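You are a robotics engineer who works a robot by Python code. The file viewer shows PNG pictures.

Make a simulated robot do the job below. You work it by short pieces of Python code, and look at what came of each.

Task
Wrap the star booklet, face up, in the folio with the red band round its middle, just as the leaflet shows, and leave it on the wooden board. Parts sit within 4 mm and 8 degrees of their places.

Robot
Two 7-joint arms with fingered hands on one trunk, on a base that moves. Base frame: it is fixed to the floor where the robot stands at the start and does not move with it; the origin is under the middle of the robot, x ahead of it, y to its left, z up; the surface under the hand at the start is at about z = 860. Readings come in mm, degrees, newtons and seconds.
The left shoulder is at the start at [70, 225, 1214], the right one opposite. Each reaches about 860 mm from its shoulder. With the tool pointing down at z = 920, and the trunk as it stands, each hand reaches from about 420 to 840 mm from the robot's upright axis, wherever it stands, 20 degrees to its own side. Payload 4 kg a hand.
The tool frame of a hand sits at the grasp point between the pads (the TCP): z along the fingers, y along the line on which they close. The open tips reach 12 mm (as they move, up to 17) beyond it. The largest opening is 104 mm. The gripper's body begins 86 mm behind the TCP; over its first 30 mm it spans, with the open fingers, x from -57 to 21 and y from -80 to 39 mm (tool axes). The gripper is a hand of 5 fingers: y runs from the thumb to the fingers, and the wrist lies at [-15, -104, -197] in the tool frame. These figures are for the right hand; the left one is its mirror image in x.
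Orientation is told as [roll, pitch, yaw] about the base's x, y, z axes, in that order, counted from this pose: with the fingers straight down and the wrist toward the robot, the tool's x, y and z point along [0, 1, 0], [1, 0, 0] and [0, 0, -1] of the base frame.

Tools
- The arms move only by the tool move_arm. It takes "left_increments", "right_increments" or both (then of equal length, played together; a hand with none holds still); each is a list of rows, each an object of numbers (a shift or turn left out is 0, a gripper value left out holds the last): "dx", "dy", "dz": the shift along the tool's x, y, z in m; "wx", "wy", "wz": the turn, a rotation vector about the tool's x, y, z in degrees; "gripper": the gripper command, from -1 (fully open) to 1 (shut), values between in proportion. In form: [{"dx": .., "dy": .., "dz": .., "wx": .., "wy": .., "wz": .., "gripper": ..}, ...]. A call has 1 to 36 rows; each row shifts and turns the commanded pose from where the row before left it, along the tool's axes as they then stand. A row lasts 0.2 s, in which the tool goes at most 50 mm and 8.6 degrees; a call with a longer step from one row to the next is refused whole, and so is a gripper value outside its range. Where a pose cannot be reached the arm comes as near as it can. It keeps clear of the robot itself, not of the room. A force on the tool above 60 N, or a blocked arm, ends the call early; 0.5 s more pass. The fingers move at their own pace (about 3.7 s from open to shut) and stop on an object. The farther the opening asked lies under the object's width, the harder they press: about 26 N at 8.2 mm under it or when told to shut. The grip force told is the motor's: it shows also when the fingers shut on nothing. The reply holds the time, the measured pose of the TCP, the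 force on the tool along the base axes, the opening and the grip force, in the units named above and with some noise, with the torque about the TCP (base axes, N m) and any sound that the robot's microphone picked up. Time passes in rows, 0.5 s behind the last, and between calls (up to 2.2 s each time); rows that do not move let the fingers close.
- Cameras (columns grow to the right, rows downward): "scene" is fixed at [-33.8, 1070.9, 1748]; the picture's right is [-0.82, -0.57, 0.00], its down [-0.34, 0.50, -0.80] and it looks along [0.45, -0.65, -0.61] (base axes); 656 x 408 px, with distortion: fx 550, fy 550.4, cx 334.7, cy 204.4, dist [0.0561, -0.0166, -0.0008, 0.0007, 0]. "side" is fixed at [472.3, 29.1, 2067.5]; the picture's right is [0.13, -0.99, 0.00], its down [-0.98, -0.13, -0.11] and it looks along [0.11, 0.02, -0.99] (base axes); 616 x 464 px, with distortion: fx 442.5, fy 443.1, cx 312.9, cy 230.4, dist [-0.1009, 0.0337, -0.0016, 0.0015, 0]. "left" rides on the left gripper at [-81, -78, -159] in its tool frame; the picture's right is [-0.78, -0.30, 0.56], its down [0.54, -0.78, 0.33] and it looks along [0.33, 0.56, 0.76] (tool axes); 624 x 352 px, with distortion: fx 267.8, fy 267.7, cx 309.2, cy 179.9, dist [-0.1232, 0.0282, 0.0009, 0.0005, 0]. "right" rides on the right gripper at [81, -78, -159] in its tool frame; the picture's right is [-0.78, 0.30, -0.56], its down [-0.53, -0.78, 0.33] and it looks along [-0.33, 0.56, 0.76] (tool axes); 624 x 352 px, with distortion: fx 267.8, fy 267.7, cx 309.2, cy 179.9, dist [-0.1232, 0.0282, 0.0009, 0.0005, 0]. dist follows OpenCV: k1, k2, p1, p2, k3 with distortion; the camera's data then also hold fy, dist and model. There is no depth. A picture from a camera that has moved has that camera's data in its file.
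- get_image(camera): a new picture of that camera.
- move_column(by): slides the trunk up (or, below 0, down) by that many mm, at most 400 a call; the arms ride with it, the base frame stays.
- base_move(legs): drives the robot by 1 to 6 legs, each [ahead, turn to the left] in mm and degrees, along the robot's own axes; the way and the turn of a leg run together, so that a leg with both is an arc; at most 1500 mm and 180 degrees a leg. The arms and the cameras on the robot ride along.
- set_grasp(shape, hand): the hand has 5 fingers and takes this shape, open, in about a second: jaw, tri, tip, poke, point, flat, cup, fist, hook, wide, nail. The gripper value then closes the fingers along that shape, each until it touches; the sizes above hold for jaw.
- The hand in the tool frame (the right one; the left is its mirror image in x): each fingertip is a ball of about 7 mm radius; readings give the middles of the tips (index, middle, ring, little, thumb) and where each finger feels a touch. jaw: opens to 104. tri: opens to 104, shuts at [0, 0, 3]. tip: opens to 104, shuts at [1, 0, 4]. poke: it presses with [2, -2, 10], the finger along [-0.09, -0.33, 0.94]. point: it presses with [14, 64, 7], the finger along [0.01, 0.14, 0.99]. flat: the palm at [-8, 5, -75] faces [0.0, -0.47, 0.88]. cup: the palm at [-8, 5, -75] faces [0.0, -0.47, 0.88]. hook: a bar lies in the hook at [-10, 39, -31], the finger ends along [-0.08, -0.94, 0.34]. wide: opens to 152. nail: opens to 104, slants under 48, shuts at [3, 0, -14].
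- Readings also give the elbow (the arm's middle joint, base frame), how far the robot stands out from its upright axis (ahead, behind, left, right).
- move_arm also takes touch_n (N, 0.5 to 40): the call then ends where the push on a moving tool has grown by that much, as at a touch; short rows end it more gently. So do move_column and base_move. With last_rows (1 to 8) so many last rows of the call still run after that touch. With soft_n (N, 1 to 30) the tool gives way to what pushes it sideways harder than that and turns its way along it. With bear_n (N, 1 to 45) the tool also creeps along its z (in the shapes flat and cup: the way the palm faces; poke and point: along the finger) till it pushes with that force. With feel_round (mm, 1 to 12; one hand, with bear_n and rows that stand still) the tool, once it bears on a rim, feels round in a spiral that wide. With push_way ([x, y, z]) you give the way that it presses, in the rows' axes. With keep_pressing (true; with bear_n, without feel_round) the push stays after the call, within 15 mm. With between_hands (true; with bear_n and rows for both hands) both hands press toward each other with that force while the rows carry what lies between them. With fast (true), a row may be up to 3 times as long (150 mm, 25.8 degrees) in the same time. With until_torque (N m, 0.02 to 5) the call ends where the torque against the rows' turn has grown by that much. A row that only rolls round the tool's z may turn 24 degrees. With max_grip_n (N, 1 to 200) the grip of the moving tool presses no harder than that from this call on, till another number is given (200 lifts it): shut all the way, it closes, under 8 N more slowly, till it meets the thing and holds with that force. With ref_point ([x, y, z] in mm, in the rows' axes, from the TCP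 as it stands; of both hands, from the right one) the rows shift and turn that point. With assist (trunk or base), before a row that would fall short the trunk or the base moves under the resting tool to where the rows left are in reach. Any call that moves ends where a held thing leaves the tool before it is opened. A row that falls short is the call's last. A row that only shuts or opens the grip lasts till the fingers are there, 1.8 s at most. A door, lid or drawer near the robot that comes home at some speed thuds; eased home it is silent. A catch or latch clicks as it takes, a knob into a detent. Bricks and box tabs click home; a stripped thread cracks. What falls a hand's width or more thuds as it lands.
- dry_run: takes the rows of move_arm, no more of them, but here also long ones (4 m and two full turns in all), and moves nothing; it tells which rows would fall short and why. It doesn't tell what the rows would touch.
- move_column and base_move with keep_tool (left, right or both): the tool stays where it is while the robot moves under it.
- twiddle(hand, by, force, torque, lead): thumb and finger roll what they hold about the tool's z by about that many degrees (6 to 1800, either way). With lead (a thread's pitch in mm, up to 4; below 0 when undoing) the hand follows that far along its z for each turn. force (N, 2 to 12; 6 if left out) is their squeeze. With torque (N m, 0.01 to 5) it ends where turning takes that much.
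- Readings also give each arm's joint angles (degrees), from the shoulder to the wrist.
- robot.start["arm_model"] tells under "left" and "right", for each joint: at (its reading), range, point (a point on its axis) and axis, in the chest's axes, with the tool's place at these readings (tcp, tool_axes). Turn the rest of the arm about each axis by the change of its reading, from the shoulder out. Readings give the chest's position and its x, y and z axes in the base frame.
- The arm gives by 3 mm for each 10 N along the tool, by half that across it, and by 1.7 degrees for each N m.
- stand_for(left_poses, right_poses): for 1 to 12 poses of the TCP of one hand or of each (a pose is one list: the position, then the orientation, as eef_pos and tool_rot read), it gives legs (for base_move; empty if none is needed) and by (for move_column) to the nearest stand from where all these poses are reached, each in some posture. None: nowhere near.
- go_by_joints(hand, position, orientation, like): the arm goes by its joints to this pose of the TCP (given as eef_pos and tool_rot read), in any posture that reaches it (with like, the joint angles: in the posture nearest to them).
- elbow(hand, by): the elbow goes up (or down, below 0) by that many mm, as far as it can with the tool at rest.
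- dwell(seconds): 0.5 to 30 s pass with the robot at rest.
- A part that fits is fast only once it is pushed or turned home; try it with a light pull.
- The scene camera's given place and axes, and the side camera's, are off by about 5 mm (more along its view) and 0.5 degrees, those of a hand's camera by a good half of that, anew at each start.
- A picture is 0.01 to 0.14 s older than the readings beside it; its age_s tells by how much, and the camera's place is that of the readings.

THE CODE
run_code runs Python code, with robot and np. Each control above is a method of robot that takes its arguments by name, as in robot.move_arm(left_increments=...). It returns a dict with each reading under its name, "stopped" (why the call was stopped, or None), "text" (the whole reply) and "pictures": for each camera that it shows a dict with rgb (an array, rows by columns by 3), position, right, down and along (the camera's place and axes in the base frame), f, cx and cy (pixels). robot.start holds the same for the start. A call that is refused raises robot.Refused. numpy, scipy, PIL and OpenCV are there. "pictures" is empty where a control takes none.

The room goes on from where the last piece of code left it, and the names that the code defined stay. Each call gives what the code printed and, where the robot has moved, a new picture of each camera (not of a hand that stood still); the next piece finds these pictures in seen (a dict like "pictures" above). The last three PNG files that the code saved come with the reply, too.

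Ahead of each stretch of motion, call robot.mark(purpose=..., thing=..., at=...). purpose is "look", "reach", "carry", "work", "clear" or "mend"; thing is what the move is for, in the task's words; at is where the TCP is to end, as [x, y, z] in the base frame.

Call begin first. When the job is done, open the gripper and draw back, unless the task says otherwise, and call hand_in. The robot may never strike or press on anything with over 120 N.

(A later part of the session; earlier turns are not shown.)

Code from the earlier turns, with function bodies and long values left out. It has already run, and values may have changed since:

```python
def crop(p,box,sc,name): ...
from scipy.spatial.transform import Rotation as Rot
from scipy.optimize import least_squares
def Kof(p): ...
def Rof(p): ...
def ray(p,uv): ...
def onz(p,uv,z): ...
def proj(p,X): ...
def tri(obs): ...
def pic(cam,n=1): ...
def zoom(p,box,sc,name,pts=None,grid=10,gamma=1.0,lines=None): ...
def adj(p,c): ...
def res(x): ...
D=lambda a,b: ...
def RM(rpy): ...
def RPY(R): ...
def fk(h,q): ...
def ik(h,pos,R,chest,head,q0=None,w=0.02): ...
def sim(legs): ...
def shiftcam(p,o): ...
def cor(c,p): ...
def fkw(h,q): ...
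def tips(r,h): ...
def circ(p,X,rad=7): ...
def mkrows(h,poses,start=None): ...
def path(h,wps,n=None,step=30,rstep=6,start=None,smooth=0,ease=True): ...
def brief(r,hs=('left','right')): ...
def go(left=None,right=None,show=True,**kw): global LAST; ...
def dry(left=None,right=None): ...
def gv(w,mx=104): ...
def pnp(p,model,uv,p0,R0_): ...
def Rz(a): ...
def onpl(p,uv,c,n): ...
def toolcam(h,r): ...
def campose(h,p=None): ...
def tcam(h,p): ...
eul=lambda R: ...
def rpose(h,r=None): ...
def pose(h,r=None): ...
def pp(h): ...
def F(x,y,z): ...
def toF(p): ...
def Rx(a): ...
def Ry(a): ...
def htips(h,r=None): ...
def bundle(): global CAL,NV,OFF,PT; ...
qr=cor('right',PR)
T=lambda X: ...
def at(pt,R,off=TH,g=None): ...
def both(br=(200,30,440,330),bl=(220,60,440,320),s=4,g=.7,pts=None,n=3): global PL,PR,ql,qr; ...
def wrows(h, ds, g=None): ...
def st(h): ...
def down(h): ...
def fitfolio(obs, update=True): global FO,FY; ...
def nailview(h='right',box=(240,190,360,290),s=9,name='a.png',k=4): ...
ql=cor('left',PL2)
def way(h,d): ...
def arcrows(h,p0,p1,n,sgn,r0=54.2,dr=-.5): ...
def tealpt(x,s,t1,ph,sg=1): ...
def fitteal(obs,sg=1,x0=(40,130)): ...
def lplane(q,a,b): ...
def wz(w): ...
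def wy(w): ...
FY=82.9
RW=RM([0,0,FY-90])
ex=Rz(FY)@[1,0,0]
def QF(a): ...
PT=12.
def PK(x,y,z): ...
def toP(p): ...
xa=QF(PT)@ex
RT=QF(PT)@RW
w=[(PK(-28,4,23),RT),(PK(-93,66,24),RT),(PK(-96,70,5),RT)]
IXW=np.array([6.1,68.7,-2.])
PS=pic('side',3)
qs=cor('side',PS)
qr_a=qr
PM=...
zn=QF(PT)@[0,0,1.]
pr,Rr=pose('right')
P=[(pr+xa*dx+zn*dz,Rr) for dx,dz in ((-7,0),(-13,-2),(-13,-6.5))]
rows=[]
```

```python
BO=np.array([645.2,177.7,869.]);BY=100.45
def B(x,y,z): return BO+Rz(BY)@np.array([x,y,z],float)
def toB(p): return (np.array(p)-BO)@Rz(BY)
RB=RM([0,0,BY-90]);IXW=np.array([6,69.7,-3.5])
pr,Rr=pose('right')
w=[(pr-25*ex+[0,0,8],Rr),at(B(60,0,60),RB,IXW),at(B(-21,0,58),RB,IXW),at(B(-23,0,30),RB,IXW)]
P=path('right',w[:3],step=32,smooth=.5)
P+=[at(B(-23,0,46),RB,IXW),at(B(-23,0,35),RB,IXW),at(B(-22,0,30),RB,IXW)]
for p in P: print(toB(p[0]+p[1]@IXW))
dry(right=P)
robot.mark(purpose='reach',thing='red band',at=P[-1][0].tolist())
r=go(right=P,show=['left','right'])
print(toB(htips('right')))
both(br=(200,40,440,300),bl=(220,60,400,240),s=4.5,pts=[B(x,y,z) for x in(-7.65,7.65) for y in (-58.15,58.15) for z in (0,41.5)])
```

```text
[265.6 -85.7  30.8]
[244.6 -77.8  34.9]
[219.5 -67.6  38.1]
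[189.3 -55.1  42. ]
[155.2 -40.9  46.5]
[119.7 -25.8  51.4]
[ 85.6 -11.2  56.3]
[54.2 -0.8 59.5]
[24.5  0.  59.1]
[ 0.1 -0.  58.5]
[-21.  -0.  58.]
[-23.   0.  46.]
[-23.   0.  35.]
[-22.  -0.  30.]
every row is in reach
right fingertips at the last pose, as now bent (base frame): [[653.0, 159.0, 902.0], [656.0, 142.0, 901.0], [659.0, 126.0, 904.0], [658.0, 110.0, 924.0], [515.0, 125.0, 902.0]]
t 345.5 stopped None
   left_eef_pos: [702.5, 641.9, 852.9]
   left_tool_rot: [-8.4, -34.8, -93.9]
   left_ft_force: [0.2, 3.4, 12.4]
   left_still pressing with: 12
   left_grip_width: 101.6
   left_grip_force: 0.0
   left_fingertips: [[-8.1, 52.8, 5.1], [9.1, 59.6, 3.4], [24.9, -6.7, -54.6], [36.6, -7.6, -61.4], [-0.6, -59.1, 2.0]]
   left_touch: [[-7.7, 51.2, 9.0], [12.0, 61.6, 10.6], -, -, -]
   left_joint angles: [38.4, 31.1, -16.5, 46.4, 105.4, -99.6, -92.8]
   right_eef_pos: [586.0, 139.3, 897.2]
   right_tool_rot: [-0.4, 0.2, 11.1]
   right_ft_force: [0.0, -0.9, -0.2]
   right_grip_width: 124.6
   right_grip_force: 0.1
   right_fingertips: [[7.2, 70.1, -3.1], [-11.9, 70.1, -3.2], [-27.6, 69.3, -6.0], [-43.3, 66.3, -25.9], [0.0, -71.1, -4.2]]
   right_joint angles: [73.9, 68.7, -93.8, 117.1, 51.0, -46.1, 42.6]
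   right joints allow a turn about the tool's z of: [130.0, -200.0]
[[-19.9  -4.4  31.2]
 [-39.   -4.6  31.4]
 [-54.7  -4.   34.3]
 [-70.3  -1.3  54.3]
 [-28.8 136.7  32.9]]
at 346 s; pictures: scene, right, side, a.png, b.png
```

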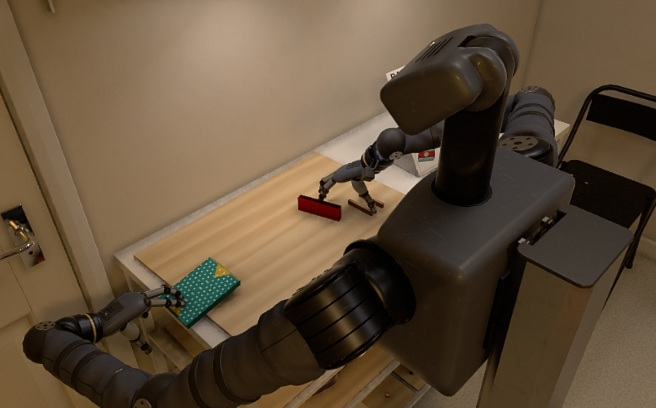

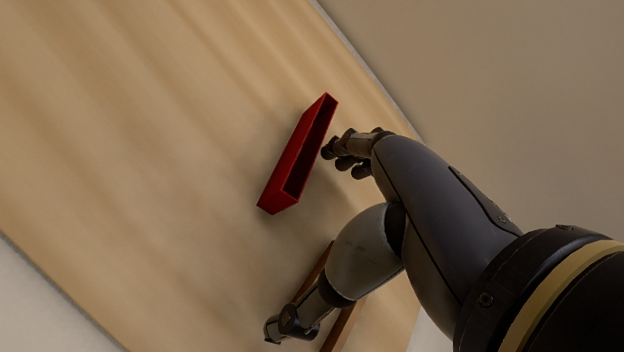

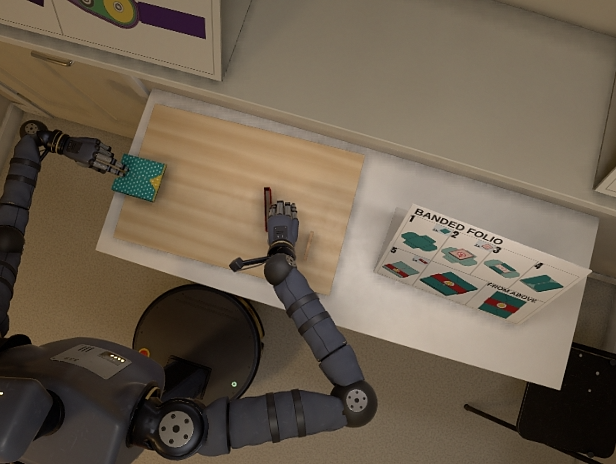

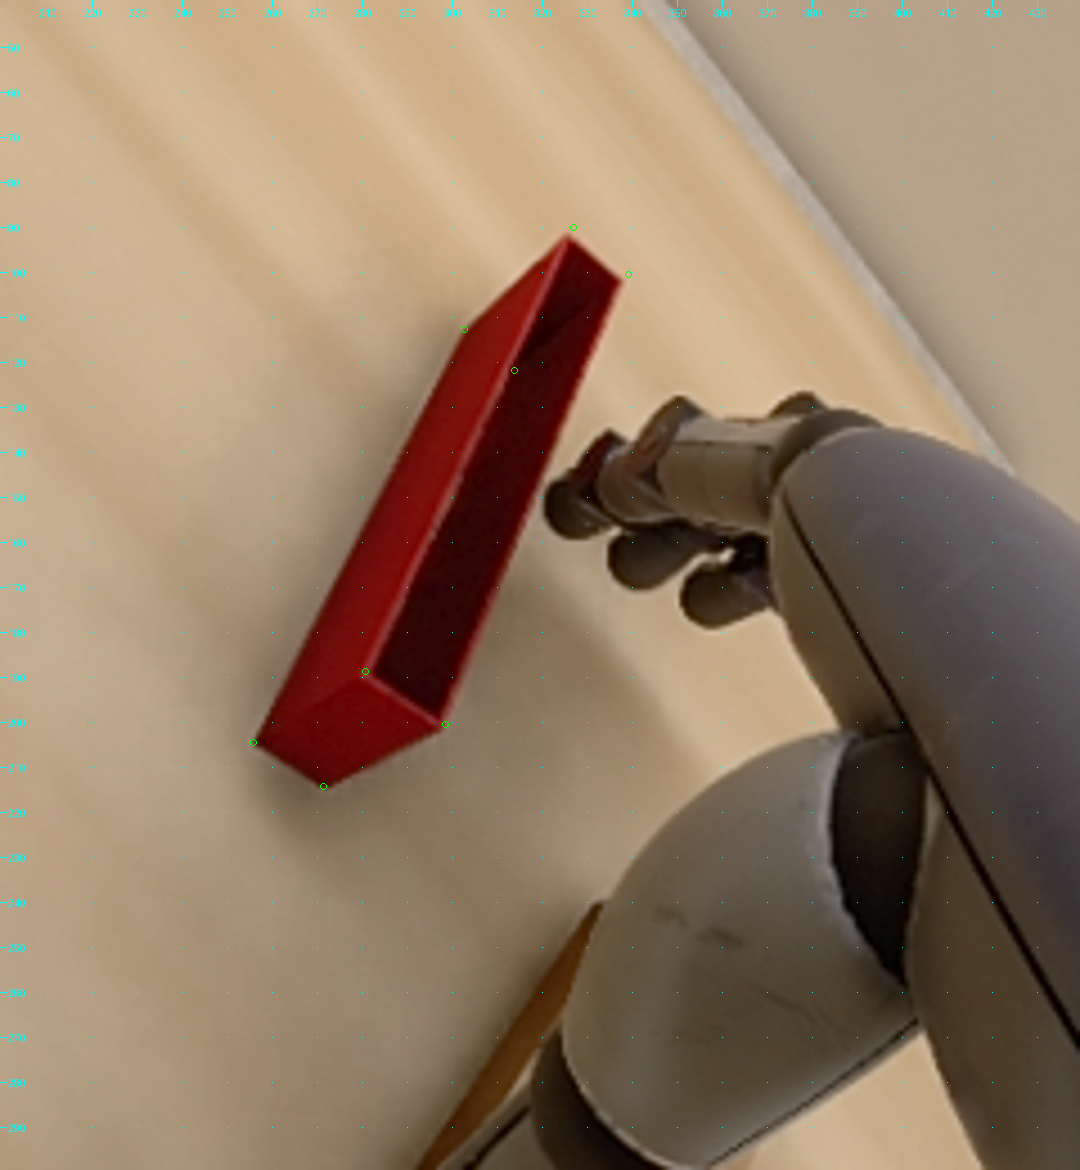

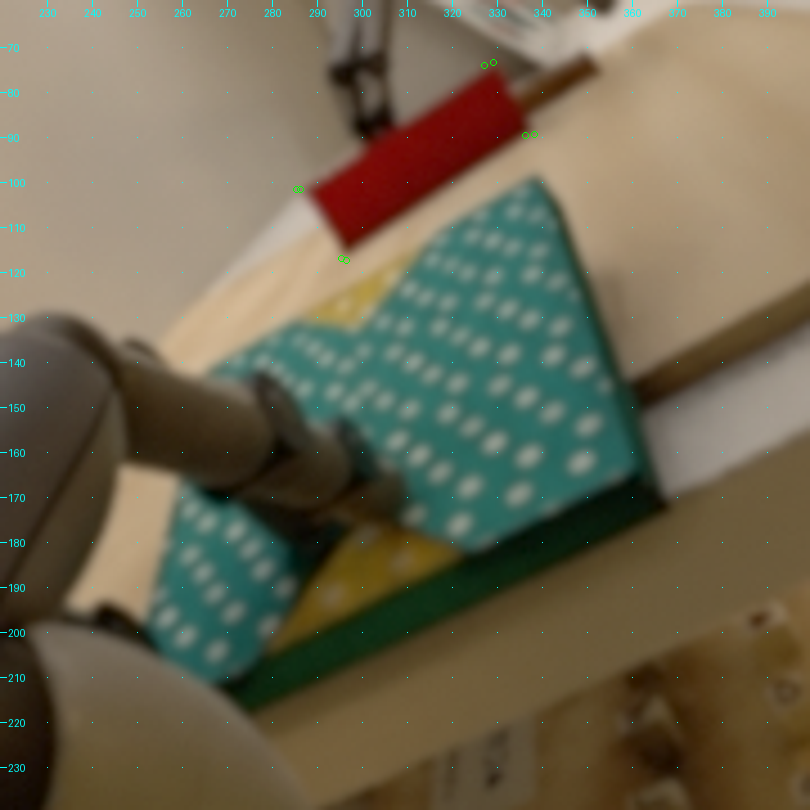

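```python
PR=pic('right',8);qr=cor('right',PR)
zoom(qr,(250,170,310,220),18,'a.png',gamma=.6,grid=5);zoom(qr,(295,85,345,125),18,'b.png',gamma=.6,grid=5)
uv=[(256.3,204.3),(271.3,214.5),(279.8,189.3),(298,201.3),(325.7,91.3),(337.8,101.3),(303,112.8)]
sg=[(1,1,0),(-1,1,0),(1,1,1),(-1,1,1),(1,-1,1),(-1,-1,1),(1,-1,0)]
def f(v): return (proj(qr,np.array([np.array([v[0],v[1],869])+Rz(v[2])@(np.array(s)*[v[3]/2,v[4]/2,v[5]]) for s in sg]))-uv).ravel()
s=least_squares(f,[645,177,100,15,116,41]);print(s.x,np.abs(s.fun).max())
```

```text
[645.3 177.6 100.6  15.3 116.1  39.8] 0.4921743686391551
at 346 s; pictures: a.png, b.png
```

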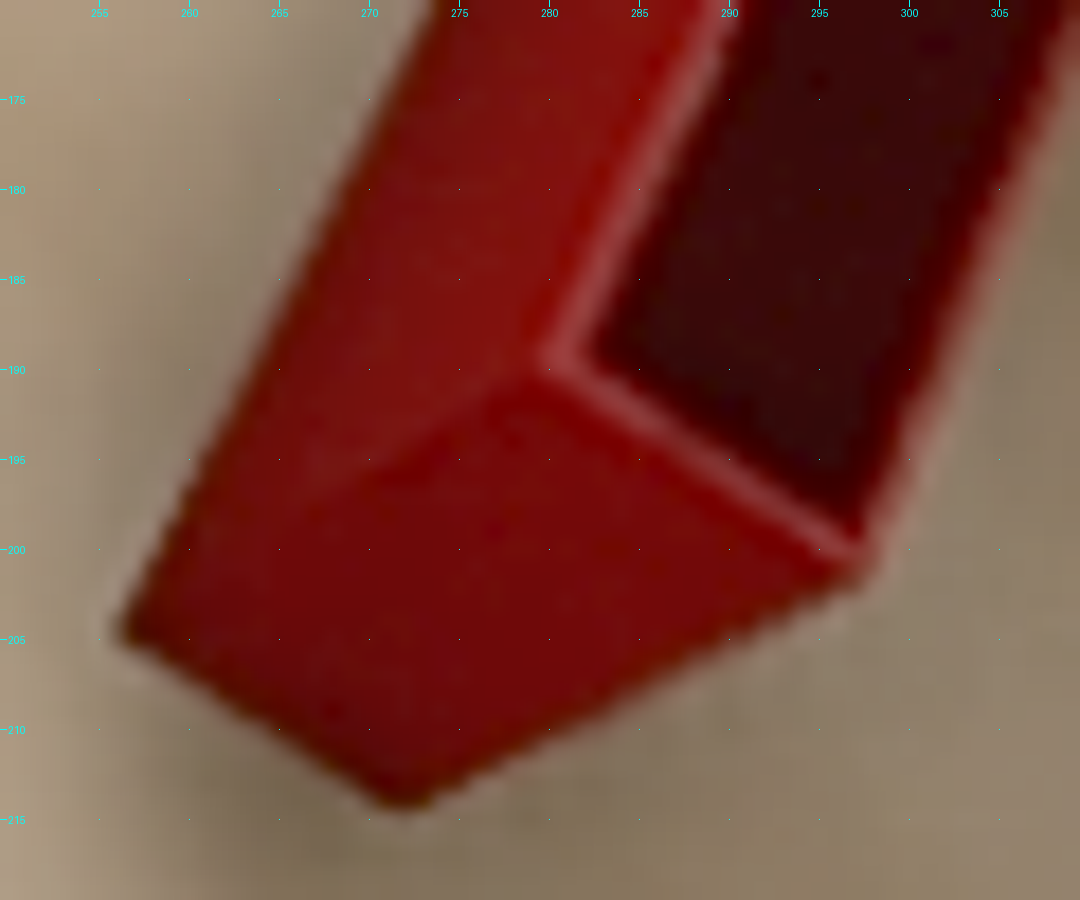

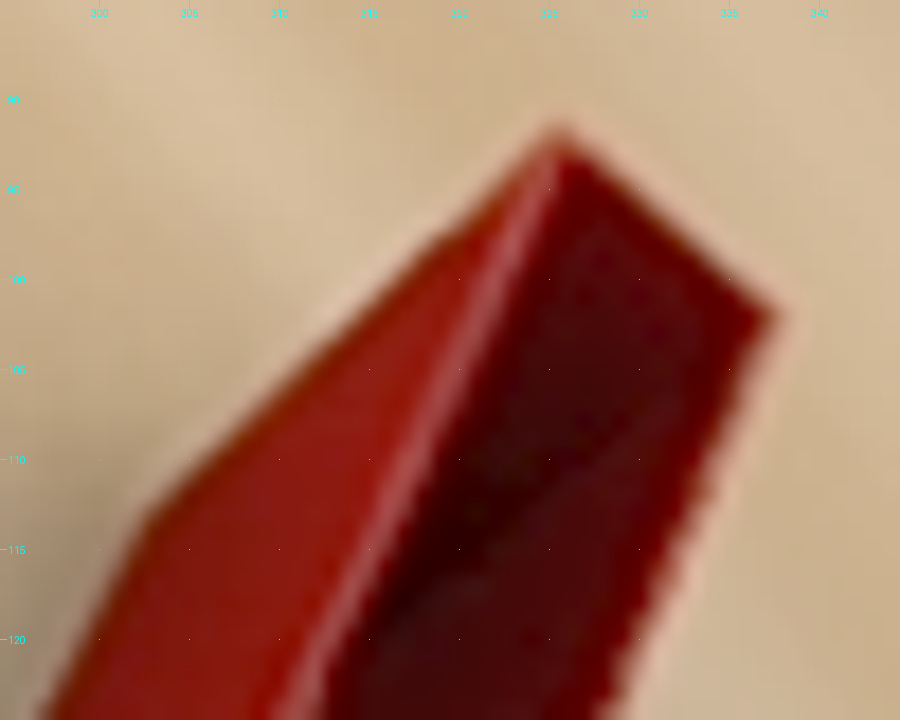

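```python
IXW=np.array([7,70,-3.2])
P=[at(B(*p),RB,IXW) for p in [(-14,-3,30.5),(-9.5,-2,32),(-5,-1,34),(-.5,0,36),(4,0,37.5),(9,-1,39),(15,-6,40)]]
robot.mark(purpose='work',thing='red band',at=P[-1][0].tolist())
g=gv(134,152)
P+=[(B(16,52,37),RB,g),(B(25,34,36),RB,g),(B(32,16,33),RB,g),(B(36,5,29),RB,g),(B(37,1,25),RB,g)]
r=go(right=P,show=['right'])
print(toB(htips('right')))
both(br=(180,90,420,350),bl=(250,60,370,160),s=4.5,pts=[],n=5)
```

```text
t 348.5 stopped None
   right_eef_pos: [636.1, 215.0, 893.0]
   right_tool_rot: [0.1, 0.3, 10.6]
   right_ft_force: [0.7, -0.3, 0.5]
   right_grip_width: 133.1
   right_grip_force: 0.0
   right_fingertips: [[5.9, 73.7, -7.7], [-10.8, 73.7, -5.9], [-25.9, 74.4, -9.4], [-42.8, 67.8, -26.7], [-0.2, -74.9, -6.8]]
   right_joint angles: [73.9, 52.7, -92.6, 110.6, 46.9, -53.0, 51.8]
   right joints allow a turn about the tool's z of: [130.0, -190.0]
[[ 43.7 -73.7  29.7]
 [ 27.  -73.7  27.8]
 [ 11.9 -74.4  31.2]
 [ -5.1 -67.9  48.5]
 [ 37.5  74.9  29.6]]
at 349 s; pictures: scene, right, side, a.png, b.png
```

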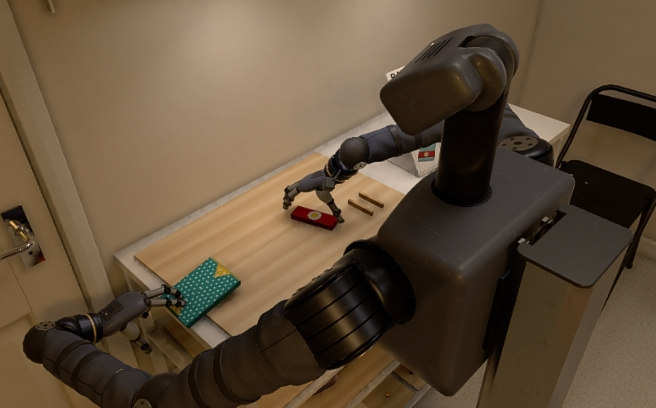

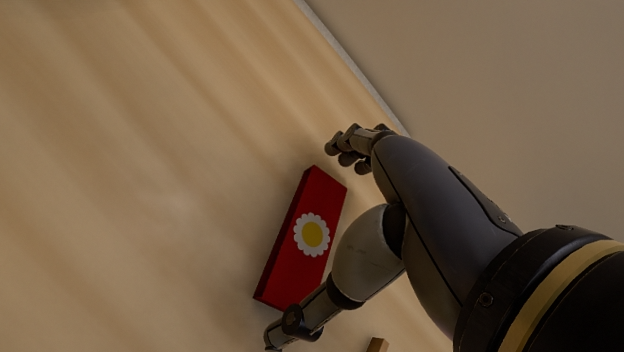

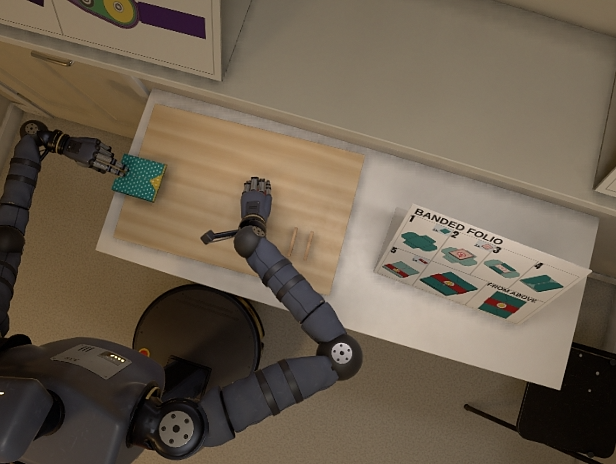

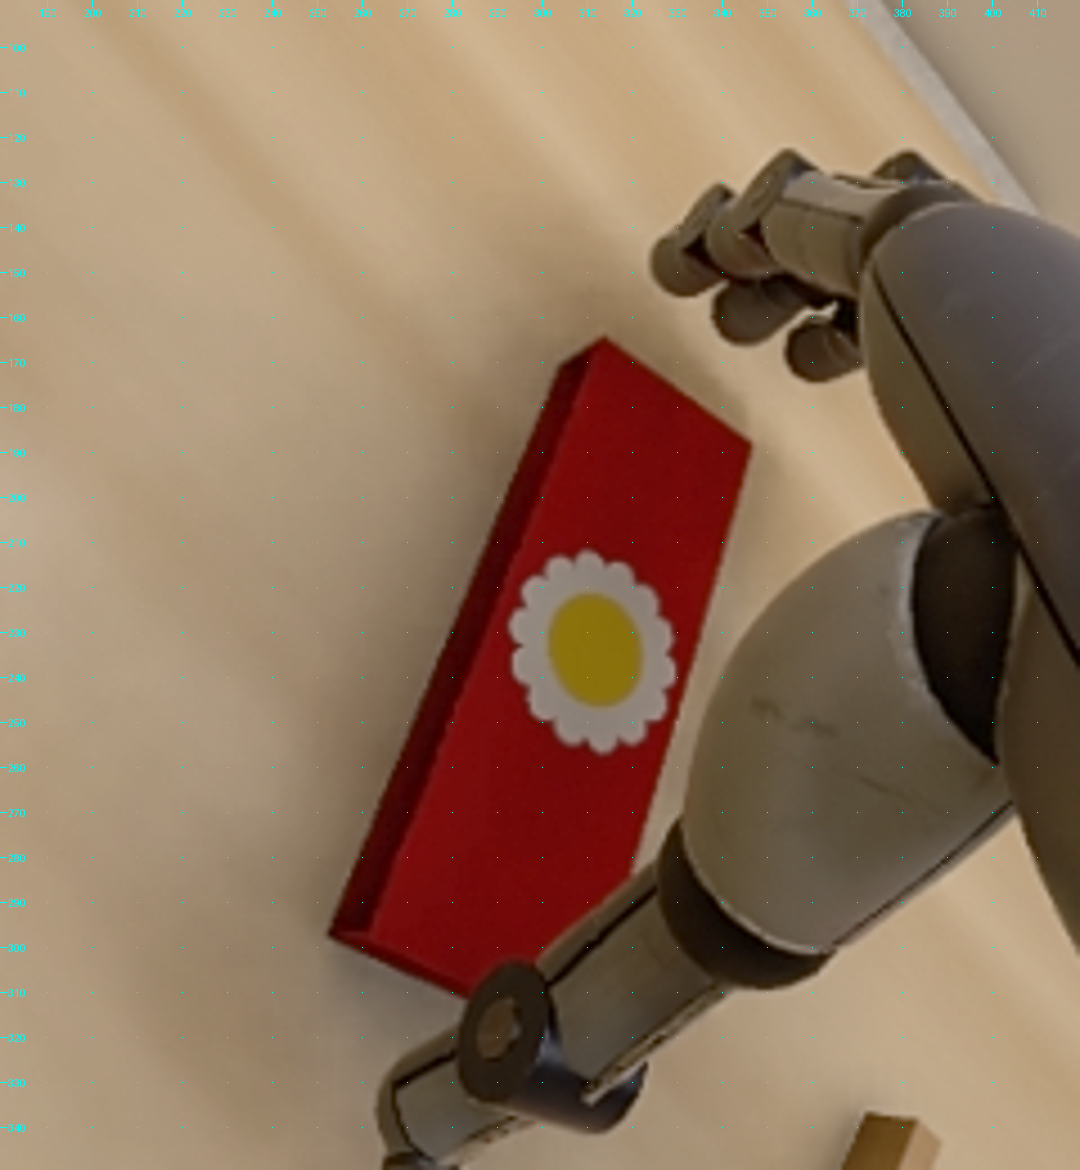

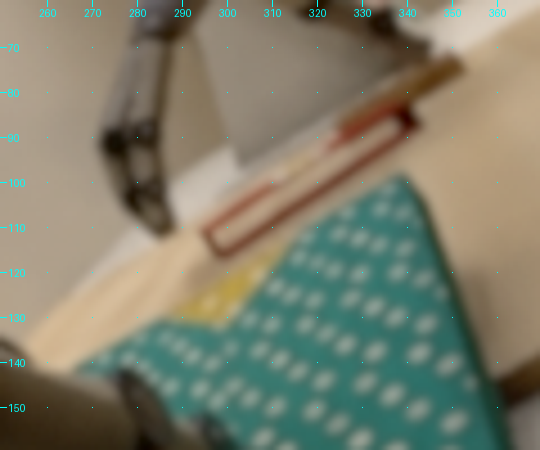

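```python
BM={'fFt':(20,-58.05,15.3),'bFt':(-20,-58.05,15.3),'fFb':(20,-58.05,0),'fNb':(20,58.05,0),'fNt':(20,58.05,15.3),'bNt':(-20,58.05,15.3),'bNb':(-20,58.05,0),'seal':(0,0,15.3)}
ob={'fFt':(313.5,164.3),'bFt':(346.5,187.8),'fFb':(304,171),'fNb':(252.5,297.5),'fNt':(262,297),'seal':(311.5,234)}
def f(v): return (proj(qr,np.array([np.array([v[0],v[1],869])+Rz(v[2])@np.array(BM[k]) for k in ob]))-np.array(list(ob.values()))).ravel()
s=least_squares(f,[640,204,100]);print(s.x,np.abs(s.fun).max(),toB([s.x[0],s.x[1],869]))
BO=np.array([s.x[0],s.x[1],869.]);BY=s.x[2];RB=RM([0,0,BY-90])
P=[(B(9.5,0,18),RB,gv(130,152)),(B(9.5,0,12),RB,gv(126,152)),(B(9.5,0,9),RB)]
robot.mark(purpose='reach',thing='red band',at=P[-1][0].tolist())
r=go(right=mkrows('right',P)+[{'gripper':1.}]+[{'dx':0.}]*2,max_grip_n=9,show=['right'])
print(toB(htips('right')),toB(pose('right')[0]))
both(br=(200,100,420,350),bl=(250,60,370,160),s=4.5,pts=[],n=5)
```

```text
[641.2 206.1 100.5] 1.0620407783744668 [28.7 -1.2  0. ]
t 351.9 stopped None
   right_eef_pos: [637.6, 215.7, 883.0]
   right_tool_rot: [-0.1, -0.7, 10.6]
   right_ft_force: [-1.4, -0.7, 2.5]
   right_mean force: [-0.8, -0.37, 3.26]
   right_grip_width: 110.4
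   right_grip_force: 9.2
   right_fingertips: [[6.1, 62.1, 0.8], [-11.1, 61.0, 2.0], [-27.2, 63.3, -1.4], [-43.5, 54.9, -18.7], [0.4, -65.9, -2.8]]
   right_touch: [[7.2, 56.6, -2.2], [-11.4, 55.5, 1.8], -, -, [0.1, -59.7, -3.0]]
   right_joint angles: [72.2, 52.5, -92.6, 110.1, 43.9, -51.7, 53.0]
   right joints allow a turn about the tool's z of: [140.0, -190.0]
[[ 14.6 -59.8  12.3]
 [ -2.6 -58.7  11.1]
 [-18.7 -60.9  14.5]
 [-35.  -52.4  31.7]
 [  8.9  68.2  14.5]] [ 8.5  2.3 12.4]
at 352 s; pictures: scene, right, side, a.png, b.png
```

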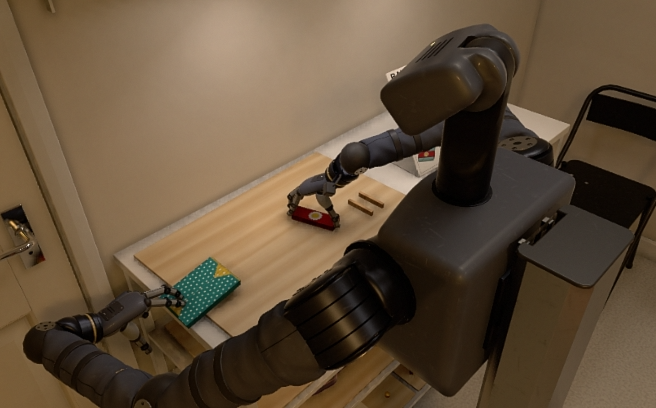

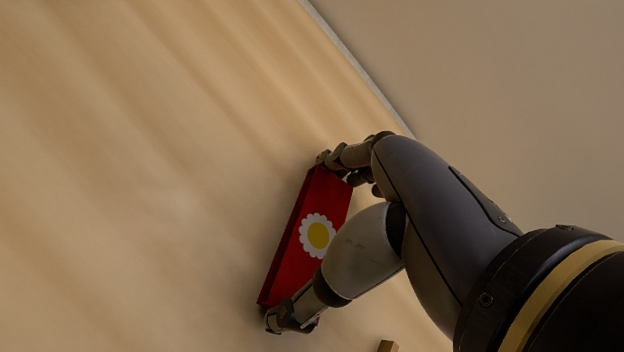

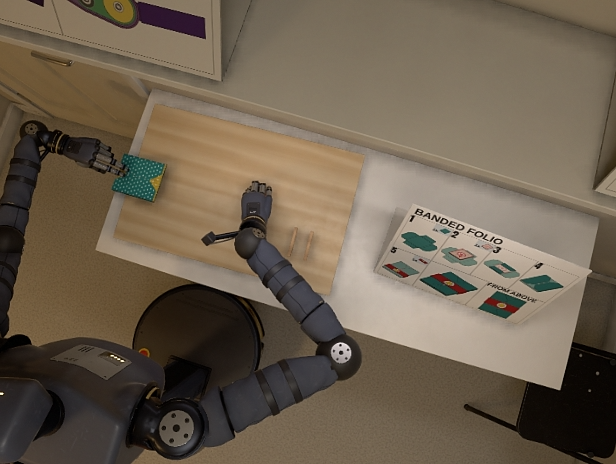

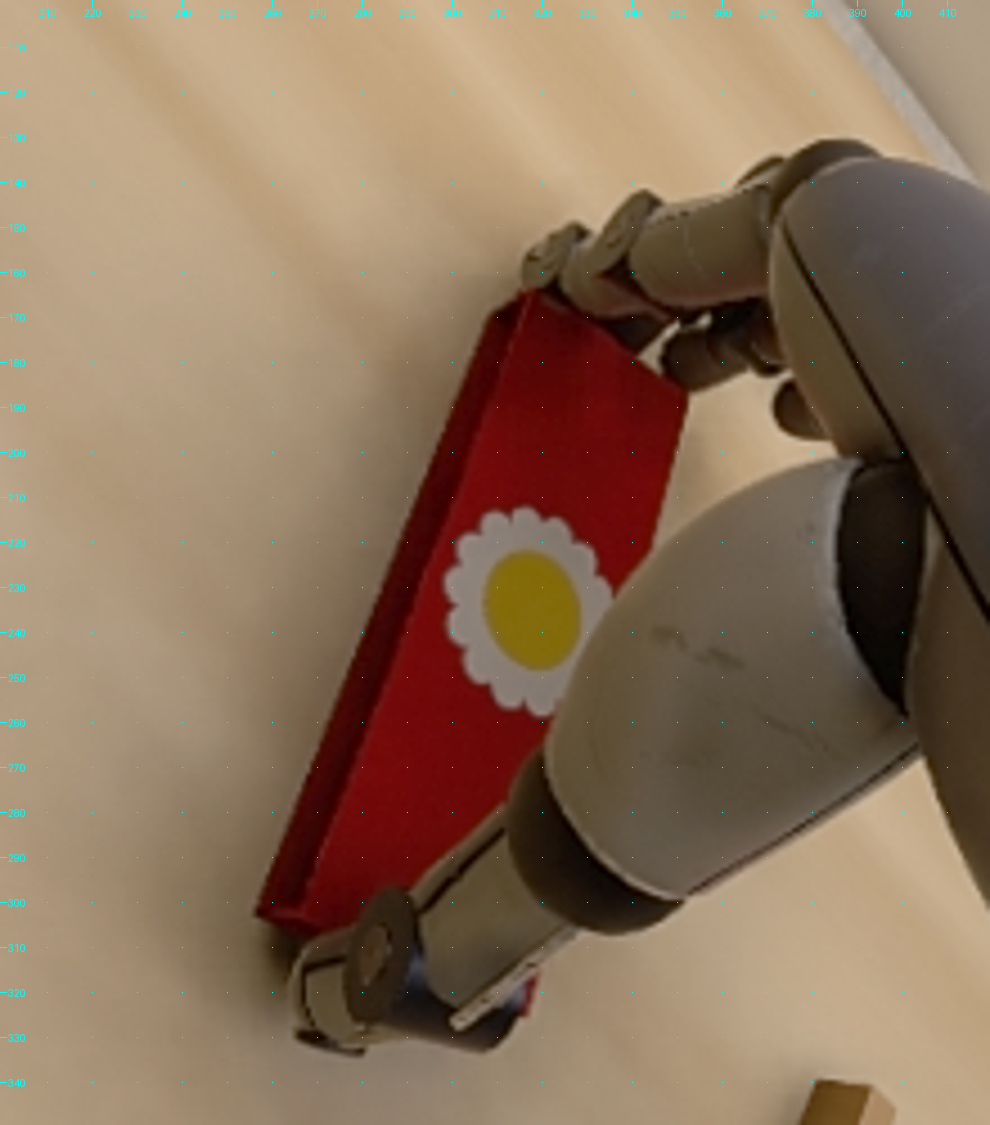

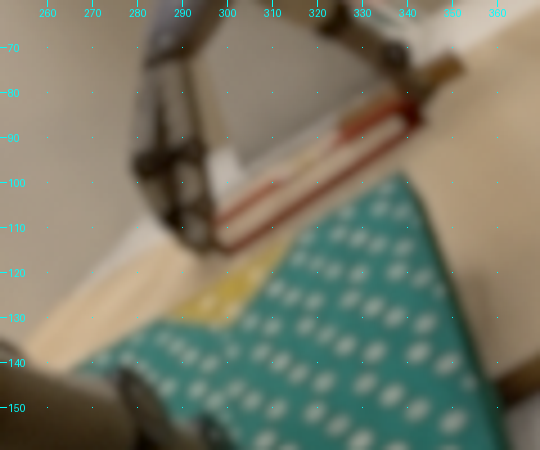

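```python
tr=tcam('right',PR);band_img0=PR['rgb'].copy()
ob={'fFt':(317.3,163),'bFt':(352.5,187.3),'fFb':(307.7,169.5),'fNb':(256.3,302.5),'fNt':(266.5,302.5),'seal':(317.5,235)}
pr,Rr=campose('right',PR)
pb,Rb,res=pnp(tr,[BM[k] for k in ob],list(ob.values()),Rr.T@(BO-pr),Rr.T@Rz(BY));print('band in tool',pb,res,Rot.from_matrix(np.diag([1,-1,-1.])@Rb).as_rotvec(degrees=True))
def f(v): return (proj(qr,np.array([np.array([v[0],v[1],v[3]])+Rz(v[2])@np.array(BM[k]) for k in ob]))-np.array(list(ob.values()))).ravel()
s=least_squares(f,[640,204,100,869]);print(s.x,np.abs(s.fun).max())
pb0=Rr.T@(np.array([s.x[0],s.x[1],s.x[3]])-pr);Rb0=Rr.T@Rz(s.x[2]);print(pb0,Rot.from_matrix(np.diag([1,-1,-1.])@Rb0).as_rotvec(degrees=True))
oa={'bNL':(104.5,80),'oNL':(105,66.5),'bNR':(278,199),'oNR':(286,193),'oFR':(327.5,104.5),'f4':(318.5,125),'n4':(300.5,163)}
pp,Rp,res=pnp(qr_a,[PM[k] for k in oa],list(oa.values()),PK(0,0,0),QF(PT)@Rz(FY));print('pkg',toP(pp),Rot.from_matrix(Rz(-FY)@Rp).as_rotvec(degrees=True),res)
PC=pic('scene',4);qc=cor('scene',PC);PS=pic('side',4);qs=cor('side',PS)
pts=[PK(*PM[k]) for k in PM]
zoom(qc,(160,250,250,335),11,'a.png',gamma=.7,pts=pts);zoom(qs,(100,145,180,210),12,'b.png',gamma=.7,pts=pts);zoom(ql,(245,85,380,225),8,'c.png',gamma=.7,pts=pts)
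```

```text
band in tool [-9.5 -1.6 13.8] 0.25260204359284444 [0.8 1.1 0.1]
[637.7 204.6 100.6 867.3] 0.49963102372697676
[-9.3 -1.5 14.1] [ 0.6 -0.1  0.2]
pkg [ 0.4  2.  -1. ] [-0.2 11.8 -1.3] 0.5439228710178554
at 352 s; pictures: a.png, b.png, c.png
```

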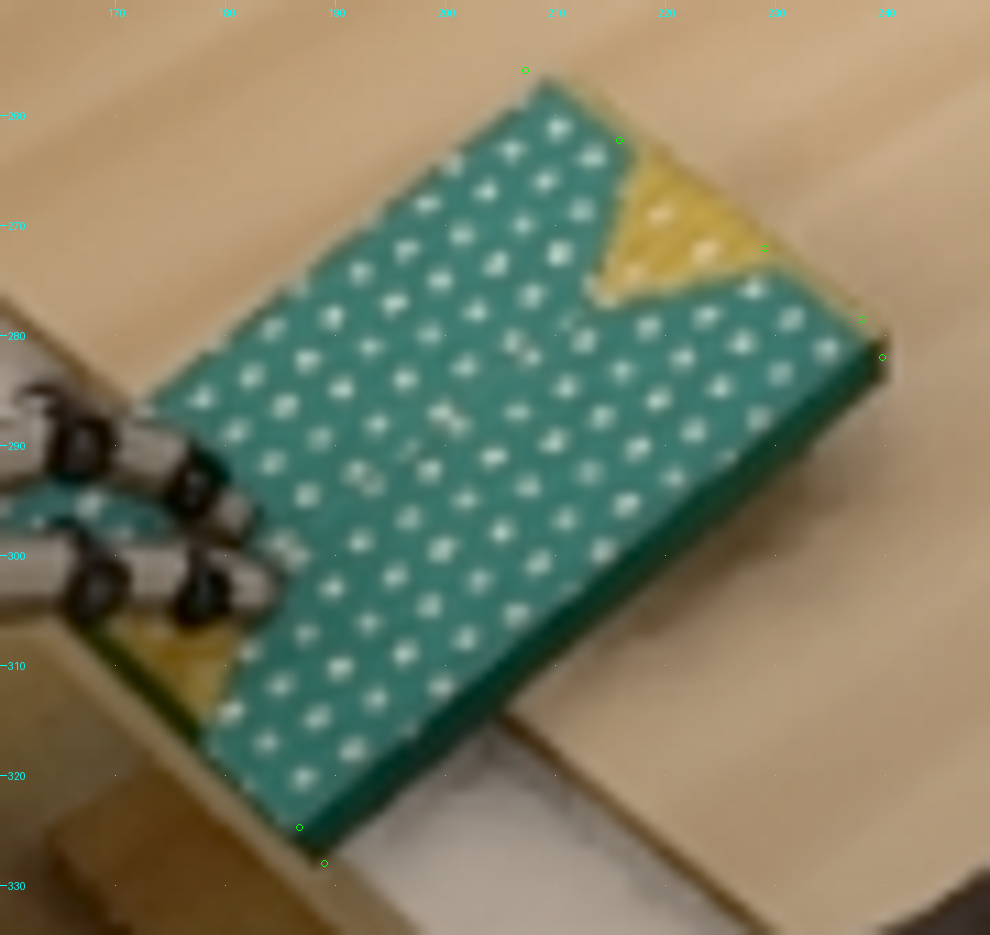

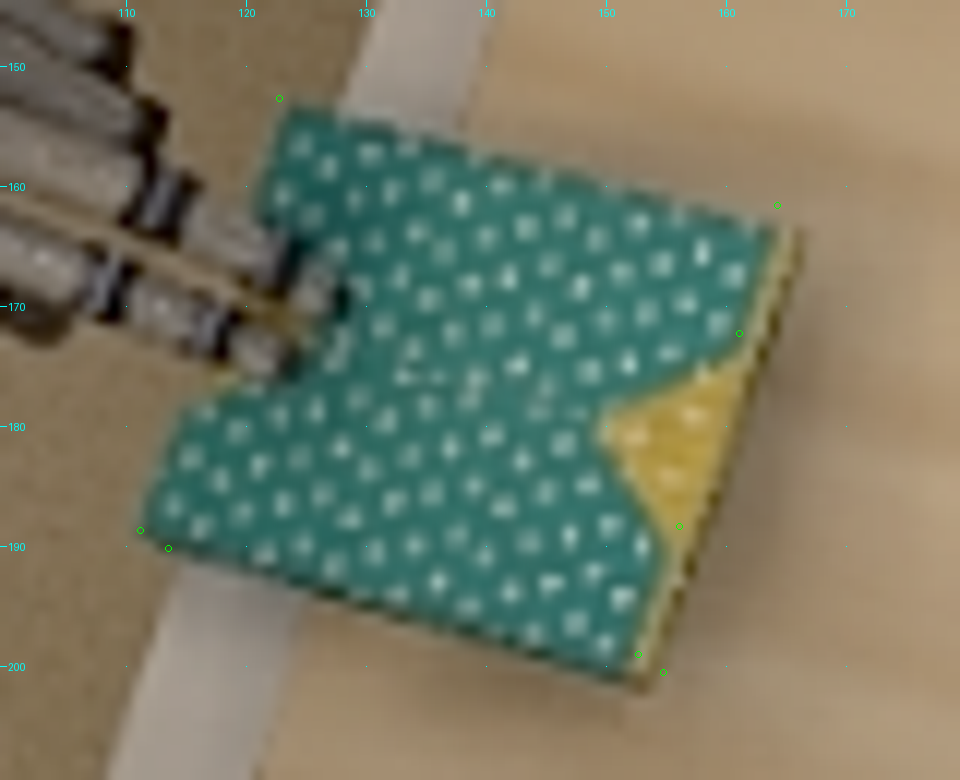

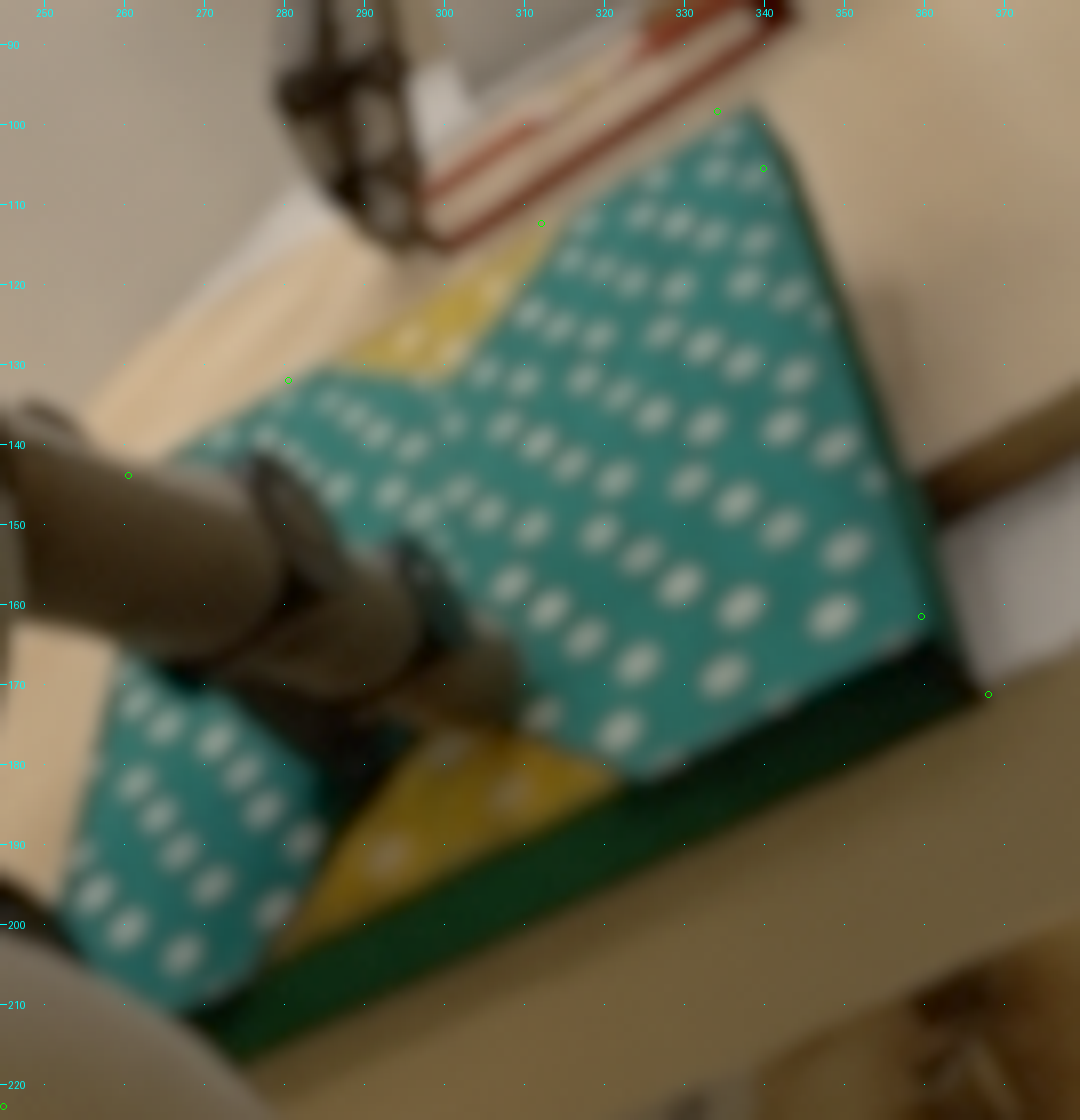

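```python
pb=(pb+pb0)/2;Rb=Rot.from_matrix([Rb,Rb0]).mean().as_matrix()
def PK(x,y,z): return pp+Rp@np.array([x,y,z],float)
def toP(p): return (np.array(p)-pp)@Rp
def bandat(x,y,z,Q=np.eye(3)):
    R=Rp@Q@Rb.T;return (PK(x,y,z)-R@pb,R)
pr,Rr=pose('right')
T=bandat(-104,0,-2.5)
w=[(pr+[0,6,22],Rr),bandat(-135,0,-2.5),T]
P=path('right',w,step=24,rstep=4,smooth=.7);print(len(P))
for p in P: print(toF(p[0]+p[1]@pb))
dry(right=P+[bandat(0,0,-2.5)])
robot.mark(purpose='carry',thing='red band',at=T[0].tolist())
r=go(right=P,show=['left','right'])
both(br=(220,90,380,330),bl=(240,60,380,180),s=5,pts=[],n=6)
```

```text
12
[-344.4   10.6   10.8]
[-333.4   10.6   18.7]
[-314.3   10.1   20.8]
[-290.3    9.4   22. ]
[-262.9    8.6   23.3]
[-233.5    7.8   24.7]
[-204.1    7.    26.1]
[-176.6    6.3   27.4]
[-152.5    5.7   28.6]
[-132.4    5.2   28.4]
[-115.9    4.8   26.3]
[-101.3    4.4   23.2]
every row is in reach
right fingertips at the last pose, as now bent (base frame): [[755.0, 560.0, 881.0], [751.0, 543.0, 884.0], [751.0, 528.0, 891.0], [741.0, 517.0, 911.0], [627.0, 573.0, 884.0]]
t 353.1 stopped stopped in row 4 (right hand): the held thing left the tool; the commanded pose is now the measured one
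   left_eef_pos: [702.8, 641.8, 852.4]
   left_tool_rot: [-8.4, -35.0, -94.1]
   left_ft_force: [0.7, 1.8, 11.6]
   left_still pressing with: 12
   left_grip_width: 101.5
   left_grip_force: 0.1
   left_fingertips: [[-8.3, 53.2, 3.9], [9.0, 60.4, 4.0], [24.9, -6.7, -54.6], [36.6, -7.6, -61.4], [-0.6, -59.1, 2.0]]
   left_touch: [[-8.3, 51.2, 9.5], [11.6, 61.7, 10.9], -, -, -]
   left_joint angles: [38.3, 31.2, -16.4, 46.8, 105.4, -99.5, -92.7]
   right_eef_pos: [647.6, 271.0, 906.3]
   right_tool_rot: [-3.0, 0.1, 6.4]
   right_ft_force: [0.3, 0.7, -0.7]
   right_grip_width: 91.5
   right_grip_force: 0.1
   right_fingertips: [[6.9, 50.5, 3.8], [-10.9, 51.3, 3.6], [-27.3, 59.5, -0.9], [-43.2, 51.0, -15.3], [-0.5, -59.5, 2.1]]
   right_joint angles: [75.2, 42.3, -92.0, 111.1, 41.3, -65.5, 63.1]
   right joints allow a turn about the tool's z of: [120.0, -200.0]
   stopped in row 4 (right hand): the held thing left the tool; the commanded pose is now the measured one
at 355 s; pictures: scene, right, side, a.png, b.png
```

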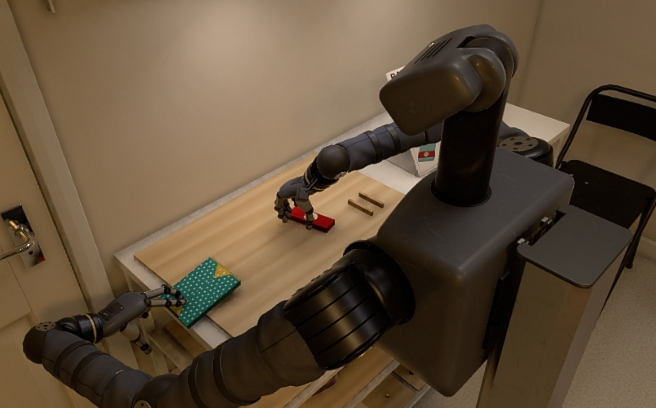

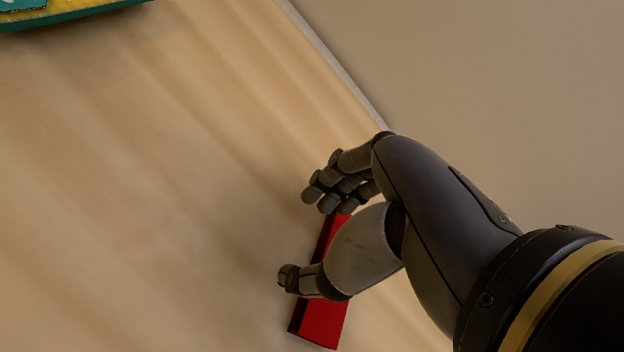

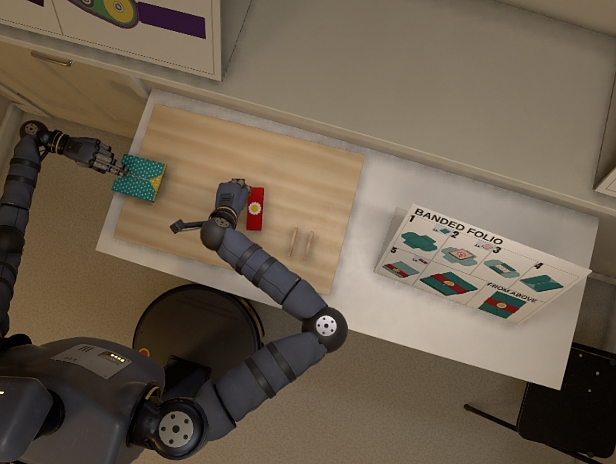

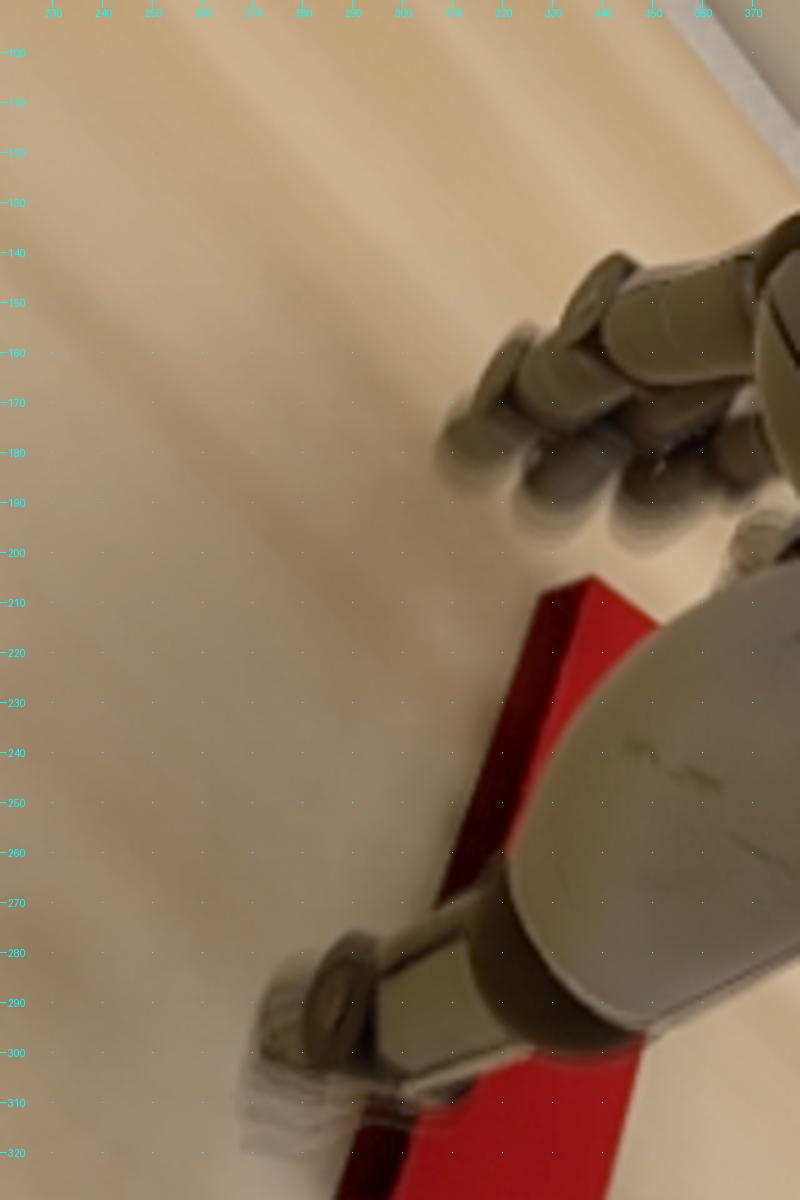

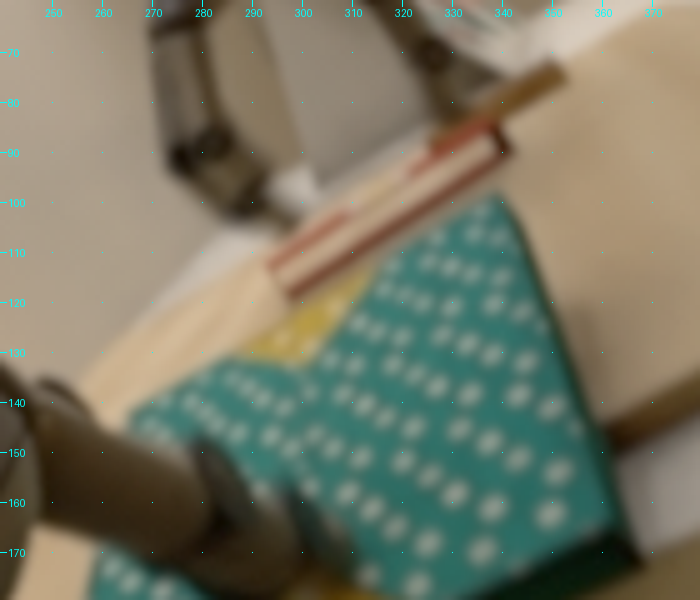

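```python
LAST=robot.dwell(seconds=.5);print(LAST['text']);print(toP(htips('left')[:2]))
both(br=(220,130,420,352),bl=(220,60,400,240),s=5,pts=[],n=3)
PC=pic('scene',3);qc=cor('scene',PC);zoom(qc,(120,240,260,360),8,'c.png',gamma=.7)
```

```text
time_s: 357.7
left_eef_pos: [700.5, 642.8, 851.9]
left_tool_rot: [-8.2, -35.2, -94.1]
left_ft_force: [-1.1, 0.5, 12.8]
left_mean force: [0.25, 2.55, 13.07]
left_still pressing with: 12
left_ft_torque: [-0.69, -0.09, -0.02]
left_grip_width: 101.1
left_grip_force: 0.1
left_shape: tri
left_fingertips: [[-8.9, 58.6, 2.1], [9.3, 59.5, 2.8], [24.9, -6.7, -54.6], [36.6, -7.6, -61.4], [-0.6, -59.1, 2.0]]
left_touch: [-, [12.9, 61.9, 11.2], -, -, -]
left_joint angles: [38.2, 31.1, -16.3, 46.6, 105.5, -99.5, -93.0]
left_elbow: [454.3, 816.6, 1001.9]
right_eef_pos: [645.7, 270.7, 905.7]
right_tool_rot: [-2.8, 0.0, 6.4]
right_ft_force: [0.9, 0.9, 0.5]
right_mean force: [0.19, 0.01, 0.11]
right_ft_torque: [0.02, -0.03, -0.04]
right_grip_width: 0.1
right_grip_force: 2.9
right_shape: wide
right_fingertips: [[5.3, -0.3, 3.2], [-10.7, 3.2, 3.7], [-28.3, 4.0, 0.2], [-42.6, 6.0, -12.2], [-0.7, -8.7, 2.1]]
right_joint angles: [75.2, 42.3, -92.0, 111.2, 41.3, -65.5, 63.1]
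right_elbow: [375.2, -4.0, 1146.4]
trunk travel left (down, up): [-709.0, 231.0]
robot x, y, heading: [133.9, 472.5, -9.2]
stands out: [606.0, 270.0, 506.0, 497.0]
chest position: [131.8, 472.3, 1213.5]
chest axes: [[0.9872, -0.1595, 0.0013], [0.1595, 0.9872, 0.0002], [-0.0013, 0.0, 1.0]]
[[ 38.6   5.7  18.3]
 [ 37.8 -12.4  15.8]]
at 359 s; pictures: scene, right, side, a.png, b.png, c.png
```

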